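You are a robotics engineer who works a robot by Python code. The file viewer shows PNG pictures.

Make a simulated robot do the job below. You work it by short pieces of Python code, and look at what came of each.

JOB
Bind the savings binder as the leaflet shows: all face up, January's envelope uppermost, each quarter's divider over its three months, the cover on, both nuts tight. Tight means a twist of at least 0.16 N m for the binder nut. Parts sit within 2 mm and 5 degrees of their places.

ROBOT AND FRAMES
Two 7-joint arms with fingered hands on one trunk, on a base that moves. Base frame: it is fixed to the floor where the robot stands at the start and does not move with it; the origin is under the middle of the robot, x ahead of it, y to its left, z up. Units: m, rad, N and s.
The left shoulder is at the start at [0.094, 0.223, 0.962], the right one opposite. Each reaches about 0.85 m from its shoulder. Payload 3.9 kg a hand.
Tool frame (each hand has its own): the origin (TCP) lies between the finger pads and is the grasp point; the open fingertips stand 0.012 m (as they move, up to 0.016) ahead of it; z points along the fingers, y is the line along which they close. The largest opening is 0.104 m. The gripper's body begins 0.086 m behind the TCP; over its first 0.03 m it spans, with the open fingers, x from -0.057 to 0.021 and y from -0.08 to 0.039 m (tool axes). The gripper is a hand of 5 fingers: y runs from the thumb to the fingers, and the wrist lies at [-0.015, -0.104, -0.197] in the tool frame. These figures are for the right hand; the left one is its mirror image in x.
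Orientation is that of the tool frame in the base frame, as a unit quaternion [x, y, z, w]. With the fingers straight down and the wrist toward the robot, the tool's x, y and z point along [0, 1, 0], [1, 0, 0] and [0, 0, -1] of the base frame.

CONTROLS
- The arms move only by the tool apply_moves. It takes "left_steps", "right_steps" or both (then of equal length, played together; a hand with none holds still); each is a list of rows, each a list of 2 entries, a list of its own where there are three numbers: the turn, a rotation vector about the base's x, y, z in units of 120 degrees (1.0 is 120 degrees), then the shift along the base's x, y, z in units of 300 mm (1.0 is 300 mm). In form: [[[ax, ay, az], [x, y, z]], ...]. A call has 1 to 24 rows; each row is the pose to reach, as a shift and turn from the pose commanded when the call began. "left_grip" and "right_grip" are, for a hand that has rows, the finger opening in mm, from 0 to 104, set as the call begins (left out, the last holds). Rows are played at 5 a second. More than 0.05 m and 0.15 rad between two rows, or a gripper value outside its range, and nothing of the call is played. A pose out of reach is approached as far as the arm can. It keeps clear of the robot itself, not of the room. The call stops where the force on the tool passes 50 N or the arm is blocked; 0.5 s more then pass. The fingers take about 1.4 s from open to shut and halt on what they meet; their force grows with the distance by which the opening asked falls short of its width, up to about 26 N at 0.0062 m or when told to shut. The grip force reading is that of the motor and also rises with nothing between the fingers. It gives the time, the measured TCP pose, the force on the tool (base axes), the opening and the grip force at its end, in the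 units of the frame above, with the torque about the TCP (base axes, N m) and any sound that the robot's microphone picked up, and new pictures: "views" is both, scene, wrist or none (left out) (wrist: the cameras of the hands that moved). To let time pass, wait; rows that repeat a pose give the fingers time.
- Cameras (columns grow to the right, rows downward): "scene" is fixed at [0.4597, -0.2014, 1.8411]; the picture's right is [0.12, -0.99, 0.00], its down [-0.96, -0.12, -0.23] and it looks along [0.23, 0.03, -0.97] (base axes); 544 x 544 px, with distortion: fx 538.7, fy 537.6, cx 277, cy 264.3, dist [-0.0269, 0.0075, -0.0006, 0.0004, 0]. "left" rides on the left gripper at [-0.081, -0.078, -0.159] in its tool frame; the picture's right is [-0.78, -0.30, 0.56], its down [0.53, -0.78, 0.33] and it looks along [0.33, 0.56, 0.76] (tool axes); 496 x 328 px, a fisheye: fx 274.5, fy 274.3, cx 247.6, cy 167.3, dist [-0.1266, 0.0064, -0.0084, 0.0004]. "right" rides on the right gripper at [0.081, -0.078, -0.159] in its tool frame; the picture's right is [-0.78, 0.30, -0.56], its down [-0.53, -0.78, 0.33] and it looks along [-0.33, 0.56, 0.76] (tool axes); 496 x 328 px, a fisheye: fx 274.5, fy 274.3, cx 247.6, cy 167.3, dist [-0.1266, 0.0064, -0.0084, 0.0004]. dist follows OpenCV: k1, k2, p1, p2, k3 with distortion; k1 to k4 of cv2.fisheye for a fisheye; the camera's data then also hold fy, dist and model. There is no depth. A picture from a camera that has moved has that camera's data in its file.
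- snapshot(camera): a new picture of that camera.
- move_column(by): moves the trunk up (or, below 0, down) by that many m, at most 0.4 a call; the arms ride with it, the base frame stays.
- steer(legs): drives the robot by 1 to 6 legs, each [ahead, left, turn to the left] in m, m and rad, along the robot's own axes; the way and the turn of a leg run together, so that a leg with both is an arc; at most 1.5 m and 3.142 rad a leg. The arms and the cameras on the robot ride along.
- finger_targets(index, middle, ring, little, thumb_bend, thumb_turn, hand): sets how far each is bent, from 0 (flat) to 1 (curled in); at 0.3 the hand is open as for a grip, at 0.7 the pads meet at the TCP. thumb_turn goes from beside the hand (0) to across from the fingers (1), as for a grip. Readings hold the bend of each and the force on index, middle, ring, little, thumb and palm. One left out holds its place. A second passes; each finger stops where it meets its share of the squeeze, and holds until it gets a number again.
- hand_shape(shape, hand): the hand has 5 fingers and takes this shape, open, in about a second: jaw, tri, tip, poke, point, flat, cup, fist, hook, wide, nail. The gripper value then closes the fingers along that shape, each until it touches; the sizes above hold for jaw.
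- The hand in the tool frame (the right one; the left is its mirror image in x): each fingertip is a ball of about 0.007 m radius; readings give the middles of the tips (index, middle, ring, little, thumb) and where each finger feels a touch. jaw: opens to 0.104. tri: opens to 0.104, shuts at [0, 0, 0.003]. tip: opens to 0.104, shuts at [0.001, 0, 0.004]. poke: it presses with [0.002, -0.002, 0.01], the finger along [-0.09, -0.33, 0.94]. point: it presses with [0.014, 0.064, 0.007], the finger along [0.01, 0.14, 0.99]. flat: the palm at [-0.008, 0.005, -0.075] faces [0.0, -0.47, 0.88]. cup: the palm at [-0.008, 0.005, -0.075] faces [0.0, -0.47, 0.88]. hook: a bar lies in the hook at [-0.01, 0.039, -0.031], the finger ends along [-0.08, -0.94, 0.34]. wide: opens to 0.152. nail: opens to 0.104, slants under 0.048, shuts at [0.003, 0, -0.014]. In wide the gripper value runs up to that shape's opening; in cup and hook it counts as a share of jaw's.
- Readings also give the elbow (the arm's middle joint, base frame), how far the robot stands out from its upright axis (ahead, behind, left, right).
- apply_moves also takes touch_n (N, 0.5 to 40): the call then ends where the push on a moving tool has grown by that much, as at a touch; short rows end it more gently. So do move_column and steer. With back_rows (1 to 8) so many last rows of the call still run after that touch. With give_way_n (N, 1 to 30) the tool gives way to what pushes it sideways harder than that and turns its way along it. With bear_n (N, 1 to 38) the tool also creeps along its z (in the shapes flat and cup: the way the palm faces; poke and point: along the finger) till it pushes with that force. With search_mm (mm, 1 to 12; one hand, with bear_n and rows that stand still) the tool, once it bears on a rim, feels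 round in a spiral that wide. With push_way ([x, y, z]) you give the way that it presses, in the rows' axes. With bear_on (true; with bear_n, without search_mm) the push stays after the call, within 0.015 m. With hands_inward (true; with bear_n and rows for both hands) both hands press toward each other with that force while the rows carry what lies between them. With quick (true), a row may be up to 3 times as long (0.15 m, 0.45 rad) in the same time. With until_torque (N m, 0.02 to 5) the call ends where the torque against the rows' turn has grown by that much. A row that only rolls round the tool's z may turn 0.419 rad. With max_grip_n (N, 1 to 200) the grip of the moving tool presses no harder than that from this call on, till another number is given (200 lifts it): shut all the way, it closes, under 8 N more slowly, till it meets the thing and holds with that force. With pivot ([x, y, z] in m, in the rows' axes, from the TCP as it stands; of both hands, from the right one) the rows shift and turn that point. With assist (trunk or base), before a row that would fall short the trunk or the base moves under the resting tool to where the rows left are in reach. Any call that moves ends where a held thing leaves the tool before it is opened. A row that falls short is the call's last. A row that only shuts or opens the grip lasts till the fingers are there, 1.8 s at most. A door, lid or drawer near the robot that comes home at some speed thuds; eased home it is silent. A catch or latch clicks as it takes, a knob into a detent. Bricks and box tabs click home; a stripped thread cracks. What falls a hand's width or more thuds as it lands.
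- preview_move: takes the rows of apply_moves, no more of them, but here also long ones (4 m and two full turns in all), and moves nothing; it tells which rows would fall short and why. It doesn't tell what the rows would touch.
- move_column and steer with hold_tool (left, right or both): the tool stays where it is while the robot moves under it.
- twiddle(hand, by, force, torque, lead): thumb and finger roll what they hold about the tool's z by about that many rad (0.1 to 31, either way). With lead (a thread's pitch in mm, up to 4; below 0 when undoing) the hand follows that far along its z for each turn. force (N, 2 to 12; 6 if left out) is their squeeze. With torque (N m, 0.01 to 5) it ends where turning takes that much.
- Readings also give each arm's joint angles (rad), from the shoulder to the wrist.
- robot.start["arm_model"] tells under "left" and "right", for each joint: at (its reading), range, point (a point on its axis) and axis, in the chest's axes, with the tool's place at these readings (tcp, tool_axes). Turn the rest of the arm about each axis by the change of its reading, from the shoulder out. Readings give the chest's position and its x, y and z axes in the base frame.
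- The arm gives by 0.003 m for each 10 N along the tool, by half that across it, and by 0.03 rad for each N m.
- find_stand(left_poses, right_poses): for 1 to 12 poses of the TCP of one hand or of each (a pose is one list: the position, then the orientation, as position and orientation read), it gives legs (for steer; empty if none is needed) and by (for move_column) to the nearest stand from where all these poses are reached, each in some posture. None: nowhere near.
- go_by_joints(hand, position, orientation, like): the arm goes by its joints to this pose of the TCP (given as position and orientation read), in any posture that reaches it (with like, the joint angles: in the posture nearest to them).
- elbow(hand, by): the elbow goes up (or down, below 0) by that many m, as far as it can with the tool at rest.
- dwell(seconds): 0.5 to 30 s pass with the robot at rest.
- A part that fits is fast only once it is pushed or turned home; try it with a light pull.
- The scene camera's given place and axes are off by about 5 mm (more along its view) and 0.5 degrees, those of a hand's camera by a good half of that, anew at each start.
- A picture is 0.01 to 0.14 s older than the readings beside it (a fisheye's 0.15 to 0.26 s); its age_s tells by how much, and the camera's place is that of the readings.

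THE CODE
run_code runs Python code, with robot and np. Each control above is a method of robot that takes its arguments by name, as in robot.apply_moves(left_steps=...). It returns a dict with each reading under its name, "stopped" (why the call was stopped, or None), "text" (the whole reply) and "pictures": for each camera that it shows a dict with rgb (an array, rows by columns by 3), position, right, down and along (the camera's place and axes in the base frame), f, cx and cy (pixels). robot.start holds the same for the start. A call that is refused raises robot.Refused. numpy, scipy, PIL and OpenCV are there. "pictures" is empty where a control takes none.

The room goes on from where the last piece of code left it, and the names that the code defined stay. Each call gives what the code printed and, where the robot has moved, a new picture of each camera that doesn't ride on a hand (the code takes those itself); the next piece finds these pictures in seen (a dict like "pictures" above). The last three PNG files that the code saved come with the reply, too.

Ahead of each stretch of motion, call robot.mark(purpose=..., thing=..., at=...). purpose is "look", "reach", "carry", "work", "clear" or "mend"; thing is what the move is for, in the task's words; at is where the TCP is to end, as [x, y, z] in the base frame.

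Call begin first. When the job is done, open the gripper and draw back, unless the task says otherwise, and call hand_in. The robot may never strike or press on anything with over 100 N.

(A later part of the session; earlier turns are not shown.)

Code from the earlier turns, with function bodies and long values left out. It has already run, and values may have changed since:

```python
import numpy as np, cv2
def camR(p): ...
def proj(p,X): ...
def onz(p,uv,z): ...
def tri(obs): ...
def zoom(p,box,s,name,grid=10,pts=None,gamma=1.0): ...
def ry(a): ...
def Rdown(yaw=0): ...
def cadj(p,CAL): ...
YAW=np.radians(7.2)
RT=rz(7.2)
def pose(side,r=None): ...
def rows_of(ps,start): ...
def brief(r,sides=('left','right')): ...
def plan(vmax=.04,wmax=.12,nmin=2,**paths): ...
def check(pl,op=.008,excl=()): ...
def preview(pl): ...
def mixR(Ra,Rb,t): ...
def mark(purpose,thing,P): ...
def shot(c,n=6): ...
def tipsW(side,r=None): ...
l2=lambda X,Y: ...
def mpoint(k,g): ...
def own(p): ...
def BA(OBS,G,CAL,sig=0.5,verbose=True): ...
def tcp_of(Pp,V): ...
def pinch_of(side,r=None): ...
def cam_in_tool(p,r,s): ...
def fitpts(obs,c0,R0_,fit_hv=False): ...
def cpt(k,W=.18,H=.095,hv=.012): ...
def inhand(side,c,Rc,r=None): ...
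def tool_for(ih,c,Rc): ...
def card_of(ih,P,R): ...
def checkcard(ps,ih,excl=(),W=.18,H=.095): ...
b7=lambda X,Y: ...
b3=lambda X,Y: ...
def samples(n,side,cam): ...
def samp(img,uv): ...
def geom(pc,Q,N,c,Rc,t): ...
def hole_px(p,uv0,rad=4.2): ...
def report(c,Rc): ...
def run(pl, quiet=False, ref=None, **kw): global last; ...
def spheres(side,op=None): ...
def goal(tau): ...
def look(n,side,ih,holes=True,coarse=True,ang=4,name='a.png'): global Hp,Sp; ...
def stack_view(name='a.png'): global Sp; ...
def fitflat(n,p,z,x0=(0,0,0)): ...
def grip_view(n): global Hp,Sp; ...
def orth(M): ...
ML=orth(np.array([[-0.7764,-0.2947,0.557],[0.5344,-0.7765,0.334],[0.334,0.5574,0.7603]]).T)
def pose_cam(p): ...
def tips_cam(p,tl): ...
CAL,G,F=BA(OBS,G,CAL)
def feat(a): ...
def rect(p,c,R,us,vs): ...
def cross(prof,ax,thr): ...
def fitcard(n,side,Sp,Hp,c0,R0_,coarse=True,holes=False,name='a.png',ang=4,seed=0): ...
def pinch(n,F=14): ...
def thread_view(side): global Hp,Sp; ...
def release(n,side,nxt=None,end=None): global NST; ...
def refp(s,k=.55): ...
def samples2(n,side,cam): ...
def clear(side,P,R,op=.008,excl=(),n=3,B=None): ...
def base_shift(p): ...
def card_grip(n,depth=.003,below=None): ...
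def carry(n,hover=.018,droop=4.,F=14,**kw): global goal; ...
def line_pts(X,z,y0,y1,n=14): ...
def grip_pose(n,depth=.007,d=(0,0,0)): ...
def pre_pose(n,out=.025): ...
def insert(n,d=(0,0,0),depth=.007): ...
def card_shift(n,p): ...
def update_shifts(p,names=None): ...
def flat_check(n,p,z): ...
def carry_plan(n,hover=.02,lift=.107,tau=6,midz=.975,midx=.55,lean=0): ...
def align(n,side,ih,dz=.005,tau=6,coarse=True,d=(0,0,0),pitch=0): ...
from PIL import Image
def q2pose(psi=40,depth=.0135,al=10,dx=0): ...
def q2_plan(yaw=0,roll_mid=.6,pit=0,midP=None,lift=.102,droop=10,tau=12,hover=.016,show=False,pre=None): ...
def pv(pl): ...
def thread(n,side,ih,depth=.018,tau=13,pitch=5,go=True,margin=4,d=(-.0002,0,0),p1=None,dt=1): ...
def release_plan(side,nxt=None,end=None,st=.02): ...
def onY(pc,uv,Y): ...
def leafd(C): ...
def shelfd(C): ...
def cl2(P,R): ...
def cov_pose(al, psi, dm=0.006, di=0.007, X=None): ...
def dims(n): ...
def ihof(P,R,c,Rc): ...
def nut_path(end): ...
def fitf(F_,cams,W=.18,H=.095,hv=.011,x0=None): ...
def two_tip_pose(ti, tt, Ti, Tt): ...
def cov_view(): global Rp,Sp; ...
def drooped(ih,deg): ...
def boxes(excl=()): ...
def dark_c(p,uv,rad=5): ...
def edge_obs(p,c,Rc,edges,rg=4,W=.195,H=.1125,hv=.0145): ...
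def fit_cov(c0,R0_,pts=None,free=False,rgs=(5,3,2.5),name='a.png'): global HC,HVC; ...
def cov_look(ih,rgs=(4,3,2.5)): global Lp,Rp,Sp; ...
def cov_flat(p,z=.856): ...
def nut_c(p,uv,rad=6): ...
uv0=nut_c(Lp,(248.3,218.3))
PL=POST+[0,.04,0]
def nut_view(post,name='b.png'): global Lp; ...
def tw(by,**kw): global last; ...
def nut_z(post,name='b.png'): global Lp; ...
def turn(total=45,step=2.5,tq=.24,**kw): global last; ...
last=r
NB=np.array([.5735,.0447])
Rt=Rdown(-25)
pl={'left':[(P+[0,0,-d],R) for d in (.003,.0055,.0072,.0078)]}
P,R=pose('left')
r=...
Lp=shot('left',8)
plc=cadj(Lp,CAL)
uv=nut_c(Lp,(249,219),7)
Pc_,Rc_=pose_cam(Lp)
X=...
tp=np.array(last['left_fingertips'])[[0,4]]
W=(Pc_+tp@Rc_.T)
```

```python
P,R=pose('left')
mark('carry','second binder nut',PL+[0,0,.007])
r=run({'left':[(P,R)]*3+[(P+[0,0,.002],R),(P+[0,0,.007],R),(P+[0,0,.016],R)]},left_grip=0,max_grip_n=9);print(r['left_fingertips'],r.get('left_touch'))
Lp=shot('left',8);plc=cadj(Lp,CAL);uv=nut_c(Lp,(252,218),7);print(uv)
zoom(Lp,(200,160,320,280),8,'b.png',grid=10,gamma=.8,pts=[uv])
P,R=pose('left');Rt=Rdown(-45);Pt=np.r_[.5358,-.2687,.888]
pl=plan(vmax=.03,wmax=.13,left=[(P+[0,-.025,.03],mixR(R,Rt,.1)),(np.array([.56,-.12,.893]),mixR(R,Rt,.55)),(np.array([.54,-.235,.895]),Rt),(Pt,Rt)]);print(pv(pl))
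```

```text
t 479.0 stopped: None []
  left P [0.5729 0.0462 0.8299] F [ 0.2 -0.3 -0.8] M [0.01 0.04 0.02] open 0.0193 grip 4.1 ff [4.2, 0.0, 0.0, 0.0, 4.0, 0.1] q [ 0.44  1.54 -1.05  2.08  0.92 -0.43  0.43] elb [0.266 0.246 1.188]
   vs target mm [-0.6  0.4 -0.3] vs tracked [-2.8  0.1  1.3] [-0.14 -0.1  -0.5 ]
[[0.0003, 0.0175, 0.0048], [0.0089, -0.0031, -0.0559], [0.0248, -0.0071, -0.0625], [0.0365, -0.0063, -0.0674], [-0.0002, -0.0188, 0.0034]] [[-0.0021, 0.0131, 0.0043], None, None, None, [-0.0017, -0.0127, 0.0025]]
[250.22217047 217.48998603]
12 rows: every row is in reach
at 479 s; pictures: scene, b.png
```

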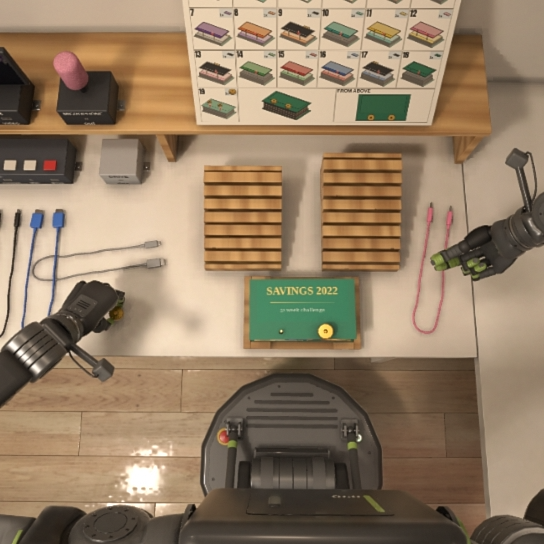

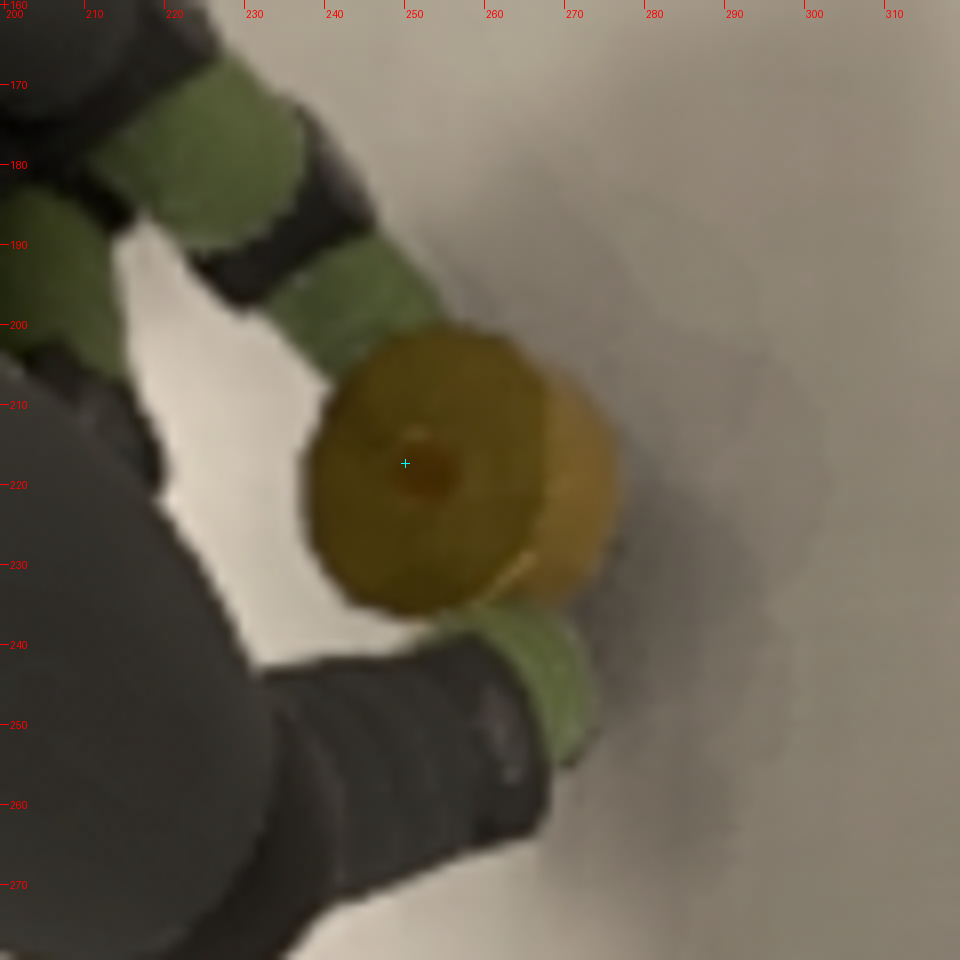

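```python
uv0=np.array([252.6,218.3]);Pc_,Rc_=pose_cam(Lp)
X=np.array(onz(plc,uv0,Pc_[2]-0.0)).ravel();NC=camR(plc)@(X-plc['position']);print(NC)
nt=Rc_.T@(RT.T@X-Pc_);print('nut in tool',nt)
Pt=np.r_[.5358,-.2687,.888]-Rt@np.r_[nt[:2],0]
pl=plan(vmax=.028,wmax=.12,left=[(P+[0,-.025,.03],mixR(R,Rt,.1)),(np.array([.56,-.12,.893]),mixR(R,Rt,.55)),(np.array([.54,-.235,.895]),Rt),(Pt,Rt)]);print(pv(pl))
r=run(pl);print(r['left_fingertips'],r.get('left_touch'))
Xn=nut_view(PL)
```

```text
[0.00338376 0.0346657  0.18340473]
nut in tool [-0.00234655  0.00114815  0.00000751]
12 rows: every row is in reach
t 481.9 stopped: None []
  left P [ 0.5392 -0.2685  0.8873] F [ 0.1  0.1 -0.8] M [ 0.02 -0.02  0.  ] open 0.019 grip 4.4 ff [4.0, 0.0, 0.0, 0.1, 4.0, 0.1] q [ 0.74  0.67 -1.17  2.35  0.58 -1.35  0.65] elb [0.425 0.105 1.005]
   vs target mm [ 2.6 -2.3 -0.7] vs tracked [-0.2 -2.2  0.6] [-0.1   0.1  -0.75]
[[0.0003, 0.0175, 0.0048], [0.0089, -0.0031, -0.0559], [0.0248, -0.0071, -0.0625], [0.0365, -0.0063, -0.0674], [-0.0002, -0.0188, 0.0034]] [[-0.002, 0.0129, 0.0034], None, None, None, [-0.0019, -0.0136, 0.0028]]
hole px [252.87 218.5 ] moved [0.27 0.2 ] nut top - post tip mm [ 1.9 -1.1 20.1] cam-read [-1.4  1.1 -1.1]
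at 482 s; pictures: scene, b.png
```

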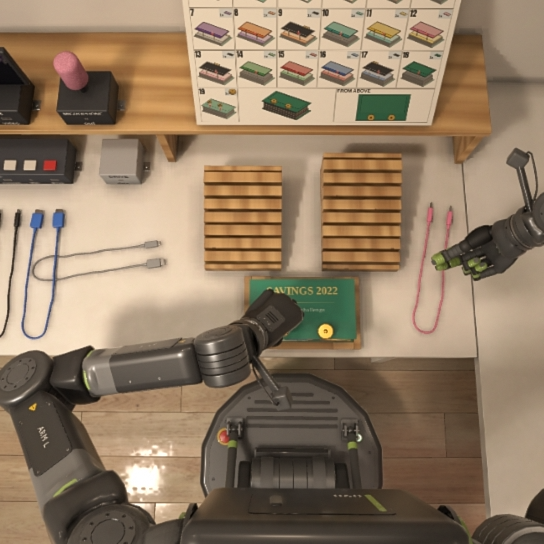

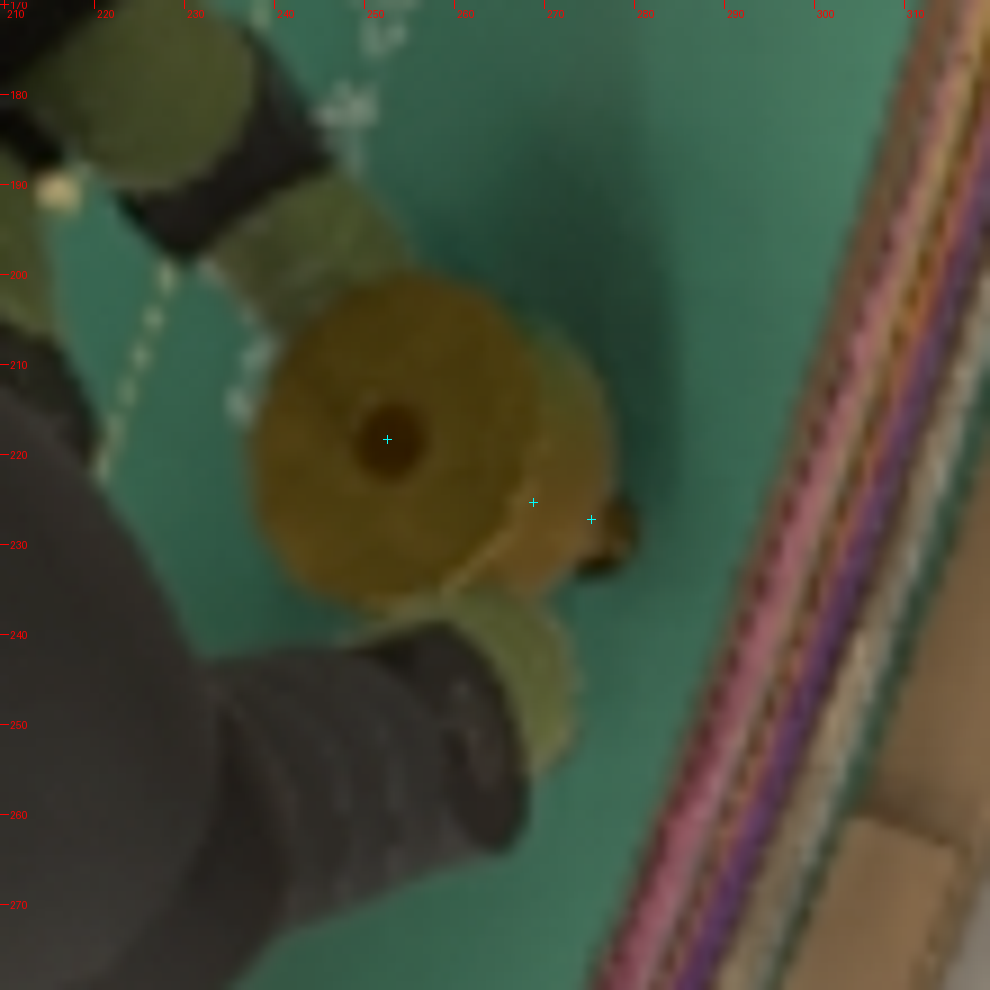

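```python
P,R=pose('left');d=np.array([-.0019,.0015,0])
r=run({'left':[(P+d*.7+[0,0,-.002],R),(P+d+[0,0,-.0045],R),(P+d+[0,0,-.006],R)]})
Xn=nut_view(PL)
```

```text
t 483.4 stopped: None []
  left P [ 0.5369 -0.2655  0.8809] F [-0.8  0.1 -0.4] M [-0.03  0.   -0.03] open 0.019 grip 3.8 ff [4.0, 0.0, 0.1, 0.0, 3.9, 0.0] q [ 0.73  0.69 -1.18  2.35  0.57 -1.33  0.65] elb [0.423 0.109 1.01 ]
   vs target mm [-0.4  1.5 -0.4] vs tracked [-0.7 -0.7  0.2] [-0.1   0.1  -0.75]
hole px [252.79 218.5 ] moved [0.19 0.2 ] nut top - post tip mm [ 0.4  2.3 16.3] cam-read [-0.5  1.5  1.4]
at 483 s; pictures: scene, b.png
```

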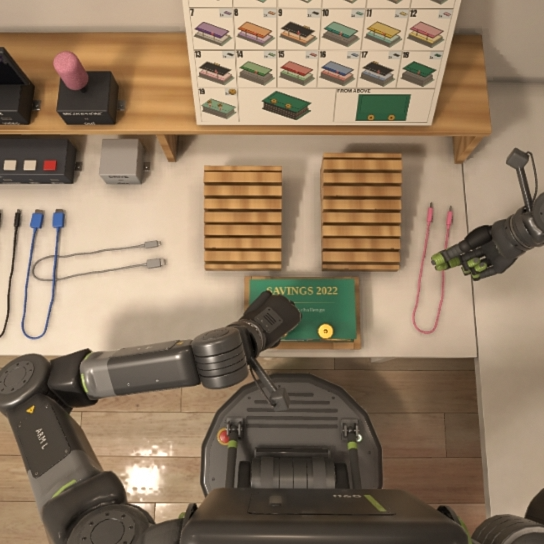

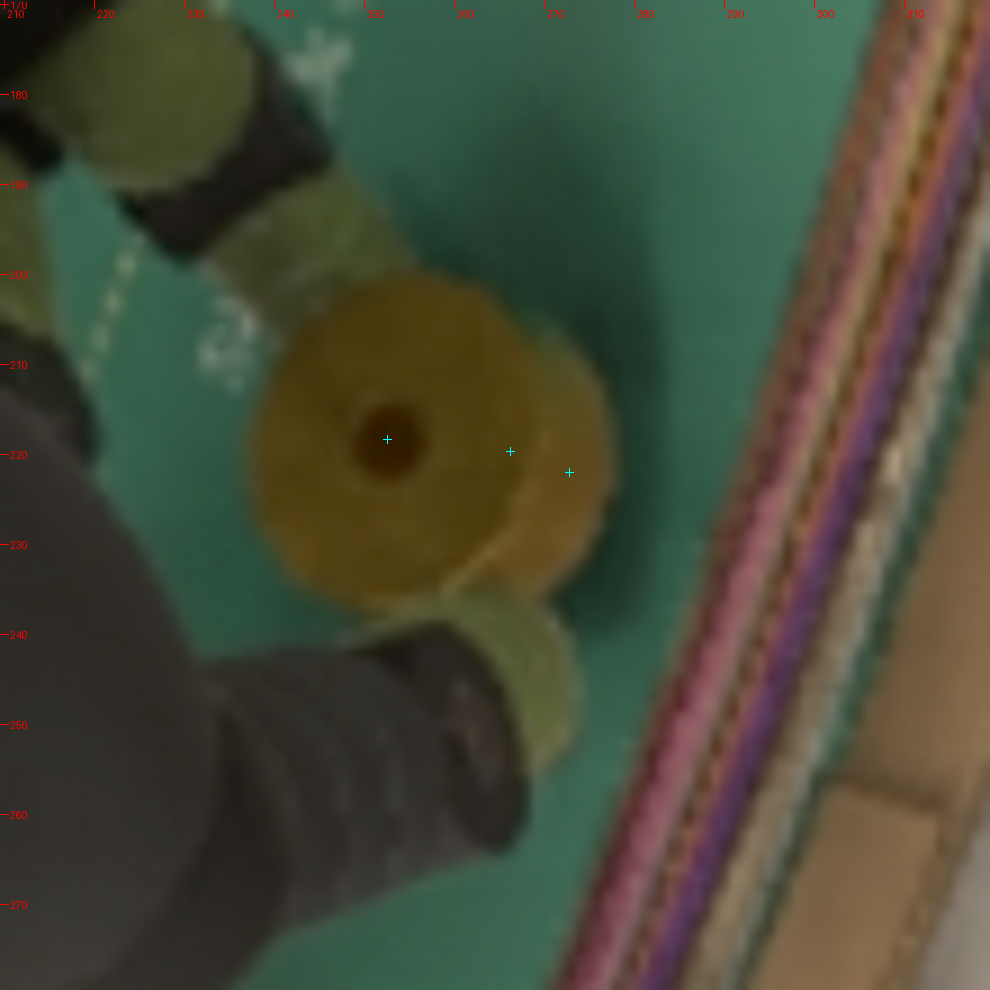

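```python
P,R=pose('left');d=np.array([-.0002,-.0013,0])
pl={'left':[(P+d+[0,0,-.0008],R),(P+d+[0,0,-.002],R)]+[(P+d+[0,0,-z],R) for z in np.arange(.003,.0111,.001)]}
r=run(pl,touch_n=2.5);print(r['left_fingertips'],r.get('left_touch'))
Xn=nut_view(PL);z=nut_z(PL,'a.png')
```

```text
t 484.9 stopped: stopped in row 5 (left hand): the force on the tool changed by as much as was asked; the commanded pose now lies on the row's line, as far along as the tool got []
  left P [ 0.5361 -0.2659  0.8788] F [-0.9 -0.2  0.3] M [ 0.02  0.01 -0.01] open 0.0178 grip 5.8 ff [0.0, 0.1, 0.0, 0.0, 0.0, 0.0] q [ 0.72  0.69 -1.18  2.35  0.56 -1.33  0.65] elb [0.422 0.107 1.007]
   vs target mm [-0.6  0.9  8.9] vs tracked [0. 0. 0.] [0. 0. 0.]
[[-0.0002, 0.0086, 0.0028], [0.0098, -0.0029, -0.0565], [0.0259, -0.0055, -0.0638], [0.0367, -0.0064, -0.069], [-0.001, -0.0115, 0.0011]] None
hole px [254.34 221.28] moved [1.74 2.98] nut top - post tip mm [-0.2  2.2 13.6] cam-read [-0.4  1.8  0.8]
hole px [250.19 221.88] nut top z 0.8806 miss px [-2.5  6.9] cam z 0.8796
at 486 s; pictures: scene, b.png, a.png
```

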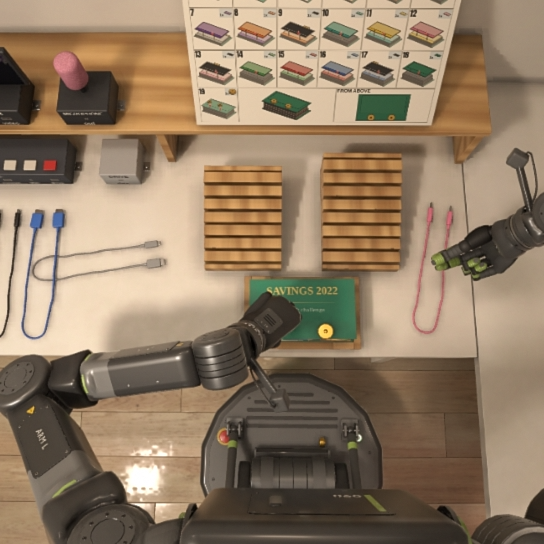

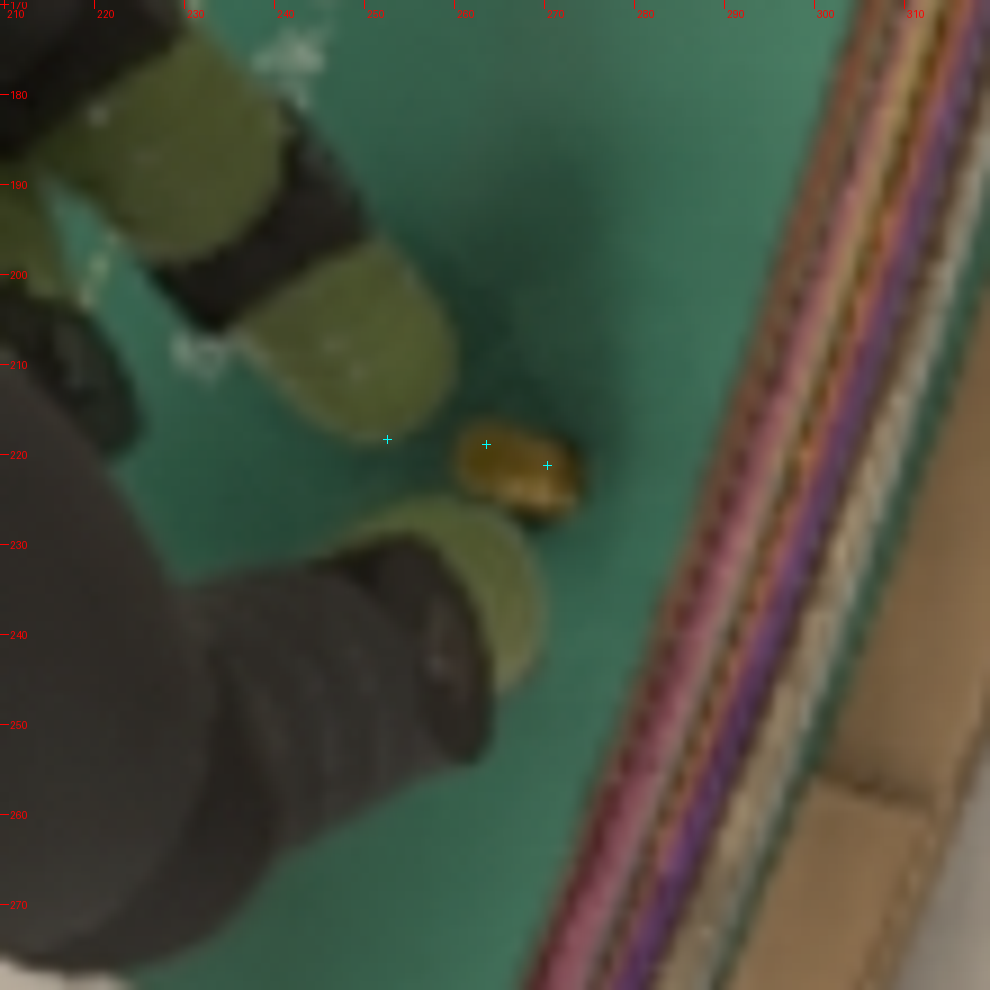

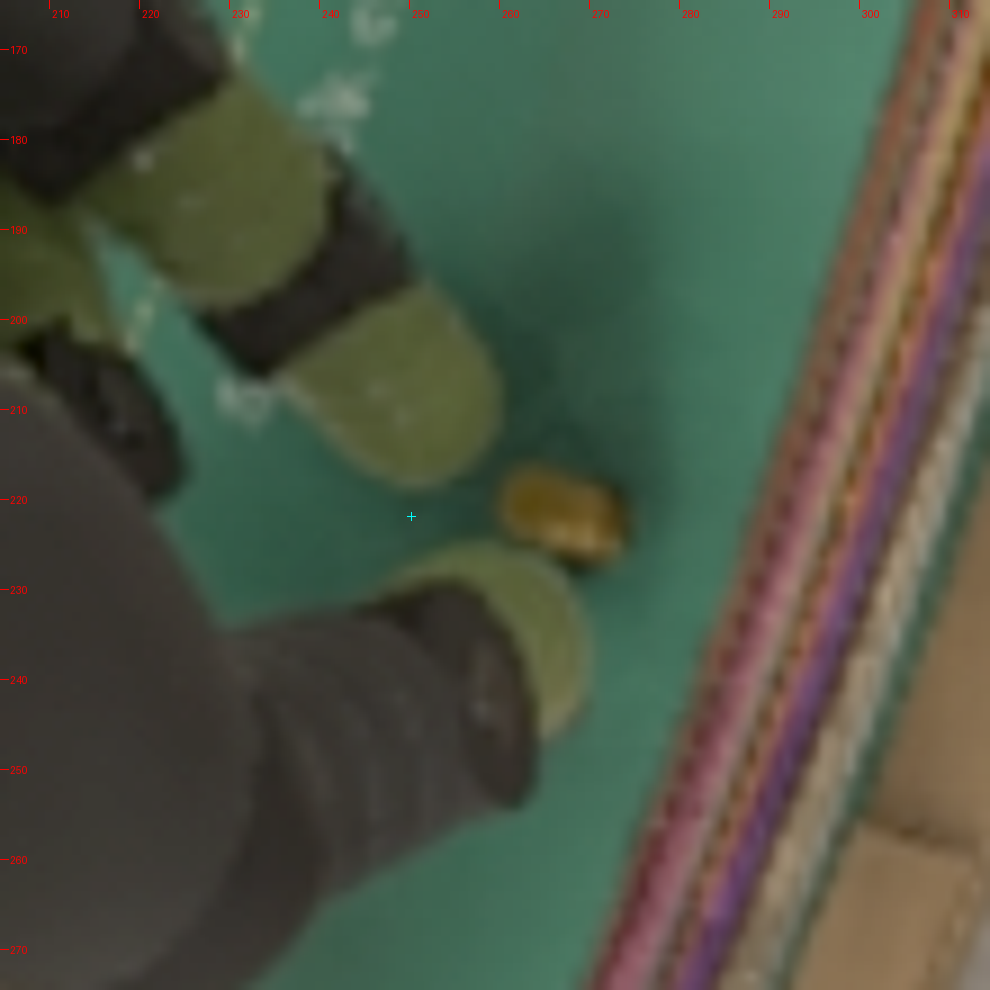

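```python
print(last['text'])
Sp=shot('scene',8);zoom(Sp,(190,360,400,510),5,'a.png')
Lp=shot('left',8);Image.fromarray(Lp['rgb'].astype(np.uint8)).resize((1240,820),Image.LANCZOS).save('b.png')
Rp=shot('right',8);Image.fromarray(Rp['rgb'].astype(np.uint8)).resize((1240,820),Image.LANCZOS).save('c.png')
```

```text
time_s: 484.9
left_position: [0.5652, -0.1966, 0.8788]
left_orientation: [0.899, 0.438, -0.001, -0.001]
left_force: [-0.9, -0.3, 0.3]
left_torque: [0.02, 0.01, -0.01]
left_opening: 0.0178
left_grip_force: 5.8
left_shape: tip
left_bend: [0.7, 1.0, 1.0, 1.0, 0.64, 1.0]
left_finger forces: [0.0, 0.1, 0.0, 0.0, 0.0, 0.0]
left_fingertips: [[-0.0002, 0.0086, 0.0028], [0.0098, -0.0029, -0.0565], [0.0259, -0.0055, -0.0638], [0.0367, -0.0064, -0.069], [-0.001, -0.0115, 0.0011]]
left_joint angles: [0.721, 0.689, -1.178, 2.353, 0.559, -1.328, 0.651]
left_elbow: [0.4051, 0.1595, 1.0066]
right_position: [0.7102, -0.453, 0.9494]
right_orientation: [0.822, 0.189, -0.13, -0.521]
right_force: [-0.3, -0.3, -0.1]
right_torque: [0.01, -0.01, 0.01]
right_opening: 0.0094
right_grip_force: 0.0
right_shape: tri
right_bend: [0.67, 0.67, 0.95, 0.96, 0.66, 1.0]
right_finger forces: [0.1, 0.0, 0.0, 0.1, 0.0, 0.0]
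right_fingertips: [[0.0084, 0.0109, 0.0032], [-0.0084, 0.0104, 0.0041], [-0.0252, -0.0068, -0.0551], [-0.0375, -0.0089, -0.0619], [0.0002, -0.0113, 0.0036]]
right_joint angles: [1.525, 1.051, -1.714, 1.599, 2.026, -1.312, 1.669]
right_elbow: [0.5152, -0.7459, 1.1884]
left joints allow a turn about the tool's z of: [4.014, -0.873]
trunk travel left (down, up): [-0.319, 0.073]
robot x, y, heading: [0.2595, -0.2733, 0.117]
stands out: [0.512, 0.356, 0.489, 0.567]
chest position: [0.2368, -0.2791, 1.2048]
chest axes: [[0.9928, 0.1178, -0.0214], [-0.1178, 0.993, 0.0009], [0.0213, 0.0016, 0.9998]]
stopped in row 5 (left hand): the force on the tool changed by as much as was asked; the commanded pose now lies on the row's line, as far along as the tool got
at 486 s; pictures: a.png, b.png, c.png
```

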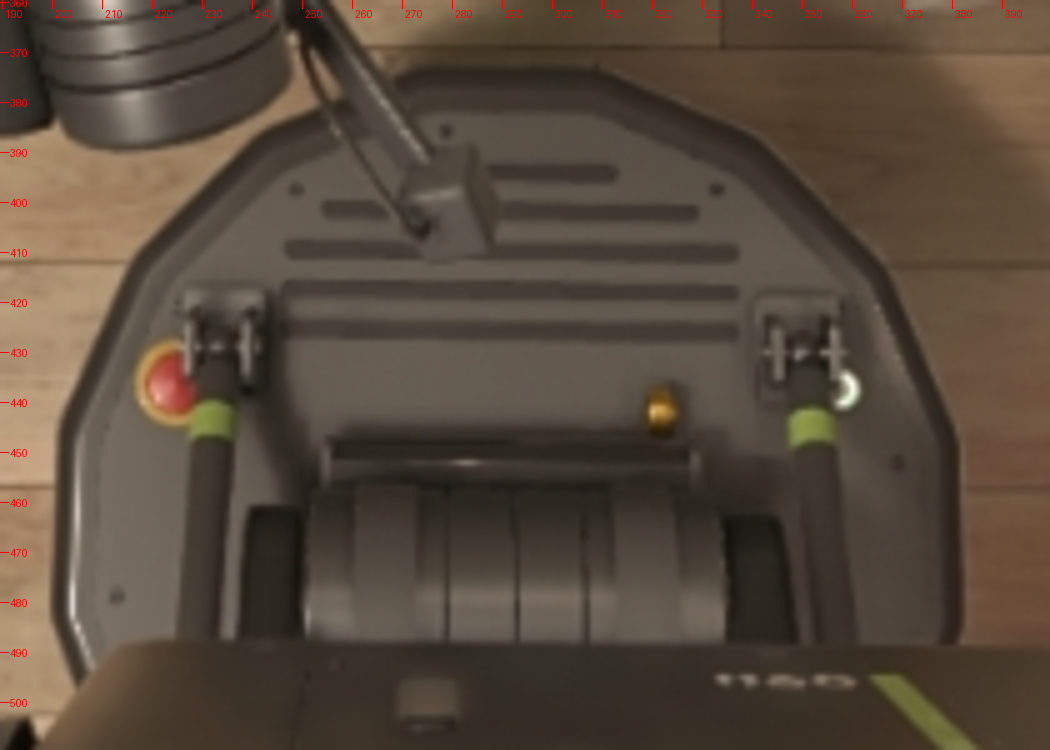

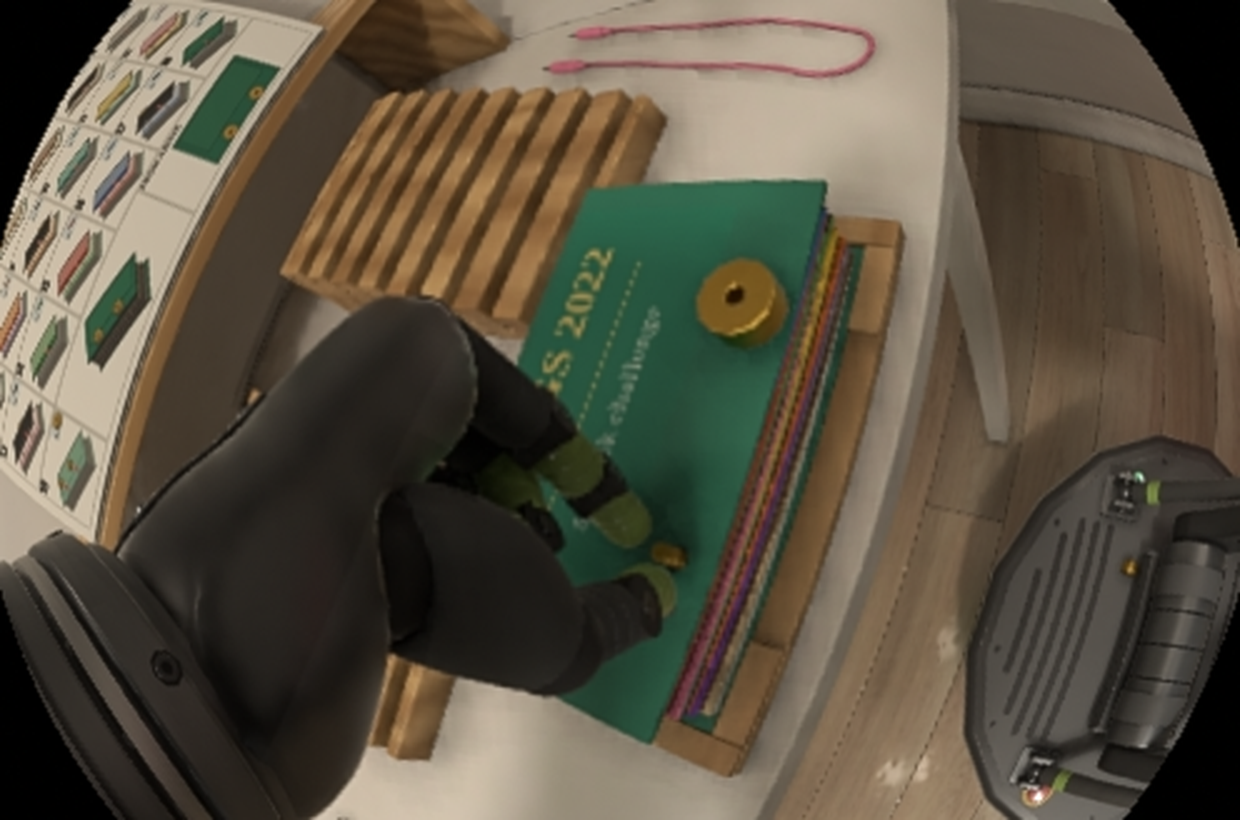

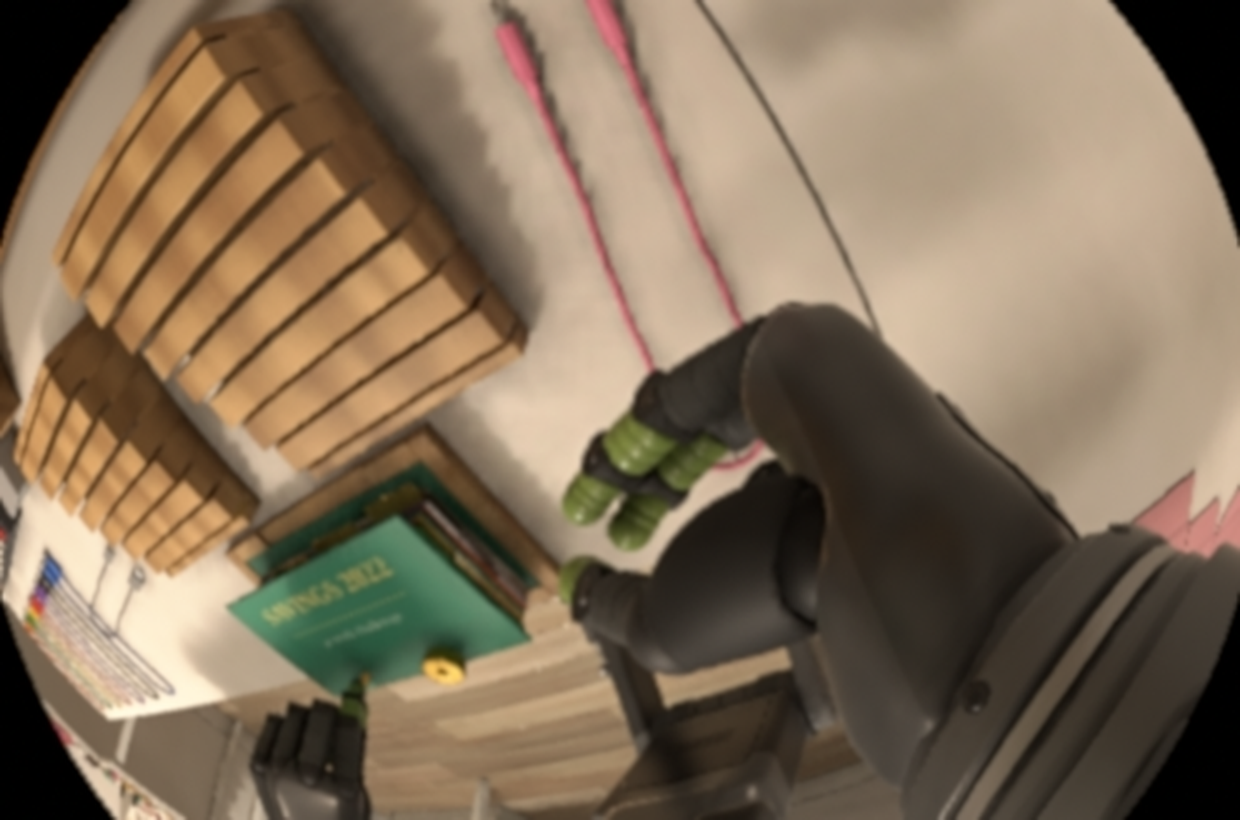

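```python
Sp=shot('scene',12);Lp=shot('left',12)
zoom(Sp,(305,425,340,460),26,'a.png',grid=5,gamma=.8);zoom(Lp,(435,210,470,245),26,'b.png',grid=5,gamma=.8)
print({k:v for k,v in robot.start.items() if k not in('pictures','text','arm_model')})
print(robot.start['arm_model'])
```

```text
{'stopped': None, 'time_s': 0.0, 'left_position': [0.6231, 0.0849, 1.1367], 'left_orientation': [0.707, 0.707, 0.0, -0.001], 'left_force': [0.7, -0.5, -0.1], 'left_torque': [0.0, 0.01, -0.03], 'left_opening': 0.1038, 'left_grip_force': 0.1, 'left_shape': 'jaw', 'left_bend': [0.3, 0.3, 0.3, 0.3, 0.3, 0.97], 'left_finger forces': [0.0, 0.0, 0.0, 0.0, 0.0, 0.0], 'left_fingertips': [[-0.0054, 0.0576, 0.0032], [0.0107, 0.0587, 0.0036], [0.0282, 0.0595, 0.0], [0.0429, 0.057, -0.0195], [0.0, -0.0587, 0.0026]], 'left_joint angles': [2.244, 0.094, -0.723, 0.97, 0.813, -2.016, 0.574], 'left_elbow': [0.392, 0.2396, 1.0921], 'right_position': [0.4412, -0.3359, 1.1496], 'right_orientation': [0.707, 0.707, 0.0, 0.0], 'right_force': [-0.3, -0.7, -0.1], 'right_torque': [0.02, 0.0, 0.02], 'right_opening': 0.1036, 'right_grip_force': 0.0, 'right_shape': 'jaw', 'right_bend': [0.3, 0.3, 0.3, 0.3, 0.3, 0.97], 'right_finger forces': [0.0, 0.1, 0.0, 0.0, 0.0, 0.1], 'right_fingertips': [[0.0064, 0.0578, 0.0029], [-0.0112, 0.0593, 0.0038], [-0.0278, 0.059, 0.0001], [-0.0425, 0.0573, -0.0184], [0.0002, -0.0596, 0.002]], 'right_joint angles': [2.66, 0.998, -1.246, 1.574, -1.485, 2.014, -2.534], 'right_elbow': [0.2255, -0.4869, 1.101], 'trunk travel left (down, up)': [-0.1, 0.291], 'robot x, y, heading': [0.0008, -0.0, -0.002], 'stands out': [0.7, 0.446, 0.317, 0.562], 'chest position': [0.0587, -0.0012, 0.9723], 'chest axes': [[0.9545, 0.0004, -0.2981], [0.0, 1.0, 0.0014], [0.2981, -0.0014, 0.9545]]}
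{'left': {'at': [2.24397, 0.09372, -0.72222, 0.97058, 0.81245, -2.01516, 0.57456], 'range': [[-1.15192, 2.96706], [-0.40143, 2.56563], [-2.56563, 2.56563], [0.03491, 2.51327], [-2.86234, 2.86234], [-2.00713, 2.00713], [-3.00197, 3.00197]], 'point': [[0.0372, 0.1549, -0.0002], [0.0372, 0.2244, -0.0003], [0.1136, 0.2337, 0.0609], [0.2832, 0.2421, 0.2162], [0.3096, 0.2037, 0.3034], [0.3283, 0.1032, 0.4818], [0.373, 0.1031, 0.4498]], 'axis': [[-0.0004, -1.0, 0.0014], [-0.6257, 0.0013, 0.7801], [-0.7767, -0.094, -0.6228], [0.468, -0.7479, -0.4707], [-0.0908, 0.4891, -0.8675], [-0.3164, -0.8401, -0.4406], [-0.8136, 0.0015, 0.5815]], 'slides': [False, False, False, False, False, False, False], 'tcp': [0.487, 0.0878, 0.325], 'tool_axes': [[0.0005, 1.0, -0.0018], [0.954, 0.0001, 0.2998], [0.2998, -0.0019, -0.954]]}, 'right': {'at': [2.66023, 0.99815, -1.24669, 1.57429, -1.48528, 2.01341, -2.53387], 'range': [[-1.15192, 2.96706], [-0.40143, 2.56563], [-2.56563, 2.56563], [0.03491, 2.51327], [-2.86234, 2.86234], [-2.00713, 2.00713], [-3.00197, 3.00197]], 'point': [[0.0371, -0.1522, 0.0002], [0.037, -0.2217, 0.0003], [0.0615, -0.3042, 0.0477], [0.1203, -0.4865, 0.1753], [0.1334, -0.4532, 0.2674], [0.1505, -0.3468, 0.4425], [0.1953, -0.3469, 0.4106]], 'axis': [[-0.0004, -1.0, 0.0014], [0.8877, -0.001, -0.4605], [0.2491, -0.84, 0.4821], [-0.9648, -0.1719, 0.1991], [0.0835, 0.5176, 0.8515], [-0.3309, 0.8204, -0.4662], [0.8136, -0.0022, -0.5814]], 'slides': [False, False, False, False, False, False, False], 'tcp': [0.3094, -0.3323, 0.2857], 'tool_axes': [[0.0013, 1.0, -0.0021], [0.954, -0.0006, 0.2999], [0.2999, -0.0023, -0.954]]}}
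at 486 s; pictures: a.png, b.png
```

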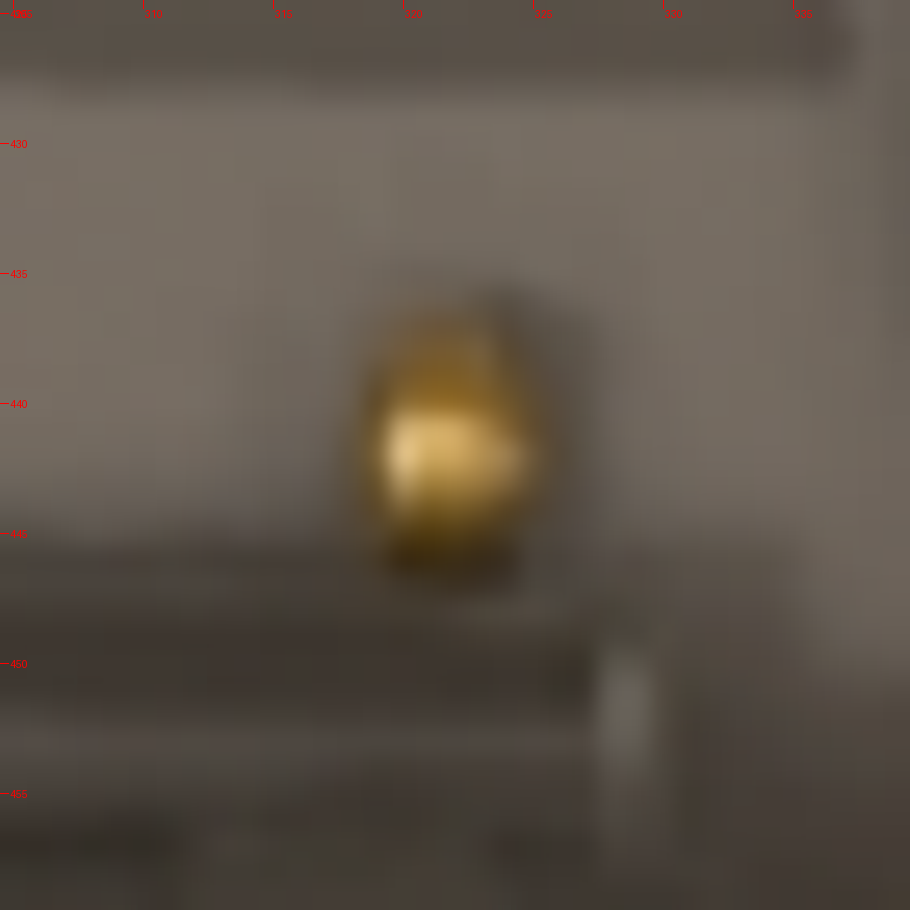

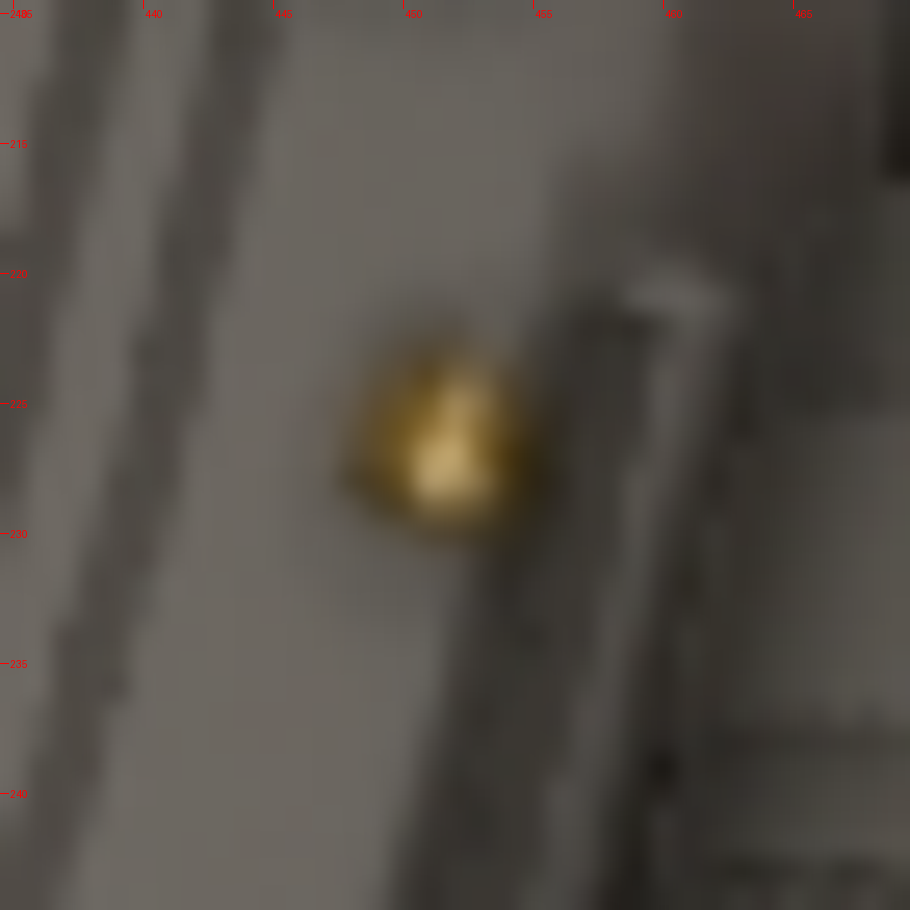

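```python
sc=cadj(Sp,CAL);lc=cadj(Lp,CAL)
print(RT.T@sc['position'],RT.T@lc['position'])
X,e=tri([(sc,np.array([321.5,441.7])),(lc,np.array([451.8,226.5]))]);print('nut',RT.T@X,e)
X2,e=tri([(sc,np.array([223.3,436.])),(lc,np.array([414.5,318.5]))]);print('estop',RT.T@X2,e)
X3,e=tri([(sc,np.array([328.5,451.5])),(lc,np.array([460.7,221.]))]);print('block corner',RT.T@X3,e)
for z in (.2,.25,.3,.35,.4,.45): print(z,(RT.T@onz(sc,np.array([321.5,441.7]),z)[0]).round(3),(RT.T@onz(lc,np.array([451.8,226.5]),z)[0]).round(3),'base L/R edge',[(RT.T@onz(sc,np.array(u),z)[0]).round(3) for u in ((200.5,470),(382,470),(290,372.5))])
rob=last['robot x, y, heading'];print(rob,RT.T@np.r_[rob[:2],0],YAW)
zoom(Lp,(370,160,496,328),6,'b.png',gamma=.8);zoom(Rp,(150,230,380,328),5,'c.png',gamma=.7)
```

```text
[ 0.42333747 -0.25791982  1.84410809] [ 0.42816722 -0.26760658  1.03279208]
nut [ 0.29524976 -0.38767038  0.28894303] [array([ 0. , -0.4]), array([0.2, 0.1])]
estop [ 0.30933294 -0.11783683  0.3007681 ] [array([ 0.2, -0.1]), array([-0. ,  0.2])]
block corner [ 0.27129487 -0.40339134  0.31522256] [array([-0.2, -0.1]), array([ 0.1, -0.2])]
0.2 [ 0.287 -0.395  0.2  ] [ 0.28  -0.402  0.2  ] base L/R edge [array([ 0.207, -0.045,  0.2  ]), array([ 0.209, -0.569,  0.2  ]), array([ 0.486, -0.303,  0.2  ])]
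0.25 [ 0.291 -0.391  0.25 ] [ 0.289 -0.394  0.25 ] base L/R edge [array([ 0.213, -0.051,  0.25 ]), array([ 0.215, -0.56 ,  0.25 ]), array([ 0.484, -0.302,  0.25 ])]
0.3 [ 0.295 -0.387  0.3  ] [ 0.298 -0.386  0.3  ] base L/R edge [array([ 0.22 , -0.058,  0.3  ]), array([ 0.222, -0.55 ,  0.3  ]), array([ 0.482, -0.301,  0.3  ])]
0.35 [ 0.299 -0.383  0.35 ] [ 0.307 -0.378  0.35 ] base L/R edge [array([ 0.226, -0.064,  0.35 ]), array([ 0.228, -0.541,  0.35 ]), array([ 0.48 , -0.299,  0.35 ])]
0.4 [ 0.304 -0.378  0.4  ] [ 0.316 -0.37   0.4  ] base L/R edge [array([ 0.233, -0.071,  0.4  ]), array([ 0.235, -0.531,  0.4  ]), array([ 0.478, -0.298,  0.4  ])]
0.45 [ 0.308 -0.374  0.45 ] [ 0.325 -0.362  0.45 ] base L/R edge [array([ 0.24 , -0.077,  0.45 ]), array([ 0.241, -0.522,  0.45 ]), array([ 0.476, -0.296,  0.45 ])]
[0.2595, -0.2733, 0.117] [ 0.22320019 -0.30366892  0.        ] 0.12566370614359174
at 486 s; pictures: b.png, c.png
```

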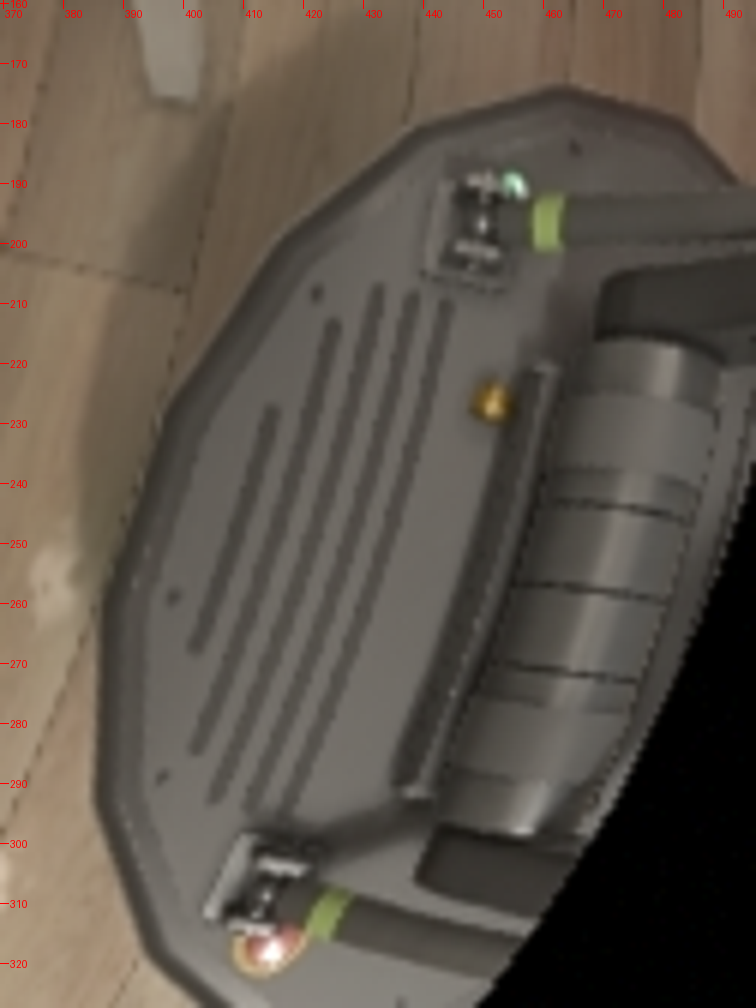

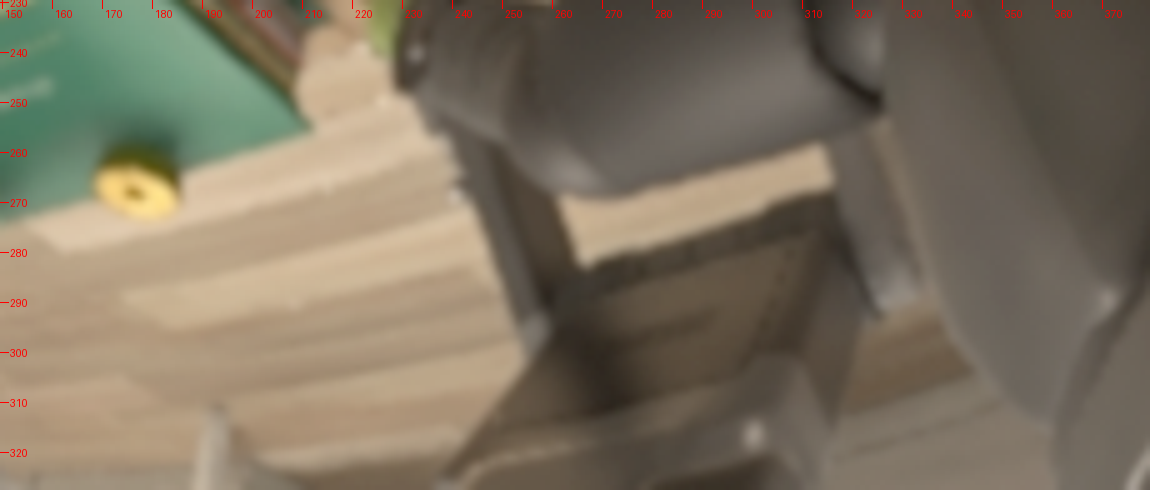

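```python
NUT=np.array([.295,-.388,.29])
def pvl(s,ps):
    try: return robot.preview_move(**{s+'_steps':rows_of(ps,pose(s))})['text']
    except robot.Refused as e: return 'REF '+str(e)
for s,yaw in (('left',-90),('right',90)):
  for z in (.5,.29):
    R=ry(20)@Rdown(yaw)
    print(s,yaw,z,R[:,2].round(2),pvl(s,[(np.r_[NUT[:2],z],R)]),'\n')
```

```text
left -90 0.5 [-0.34  0.   -0.94] every row is in reach
left fingertips at the last pose, as now bent (base frame): [[0.34, -0.357, 0.496], [0.365, -0.341, 0.542], [0.382, -0.336, 0.544], [0.395, -0.334, 0.547], [0.339, -0.339, 0.498]] 

left -90 0.29 [-0.34  0.   -0.94] left hand would fall short: row 1 (row 1: the arm would meet the robot's body; short by 0.157 m and 0.209 rad; the last pose is in reach with the trunk moved by -0.2 m; with assist the robot looks for a place from which the rows are in reach)
left fingertips at the last pose, as now bent (base frame): [[0.34, -0.357, 0.286], [0.365, -0.341, 0.332], [0.382, -0.336, 0.334], [0.395, -0.334, 0.337], [0.339, -0.339, 0.288]] 

right 90 0.5 [-0.34  0.   -0.94] every row is in reach
right fingertips at the last pose, as now bent (base frame): [[0.33, -0.338, 0.499], [0.347, -0.336, 0.493], [0.384, -0.35, 0.543], [0.398, -0.35, 0.545], [0.342, -0.36, 0.497]] 

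right 90 0.29 [-0.34  0.   -0.94] right hand would fall short: row 1 (row 1: the arm is stretched; short by 0.168 m and 0.593 rad; no clear posture reaches the last pose from here; it does with the base 0.0 m ahead and 0.1 to the left and the trunk moved by -0.15; with assist the robot looks for a place from which the rows are in reach)
right fingertips at the last pose, as now bent (base frame): [[0.33, -0.338, 0.289], [0.347, -0.336, 0.283], [0.384, -0.35, 0.333], [0.398, -0.35, 0.335], [0.342, -0.36, 0.287]]
at 486 s; pictures: scene
```

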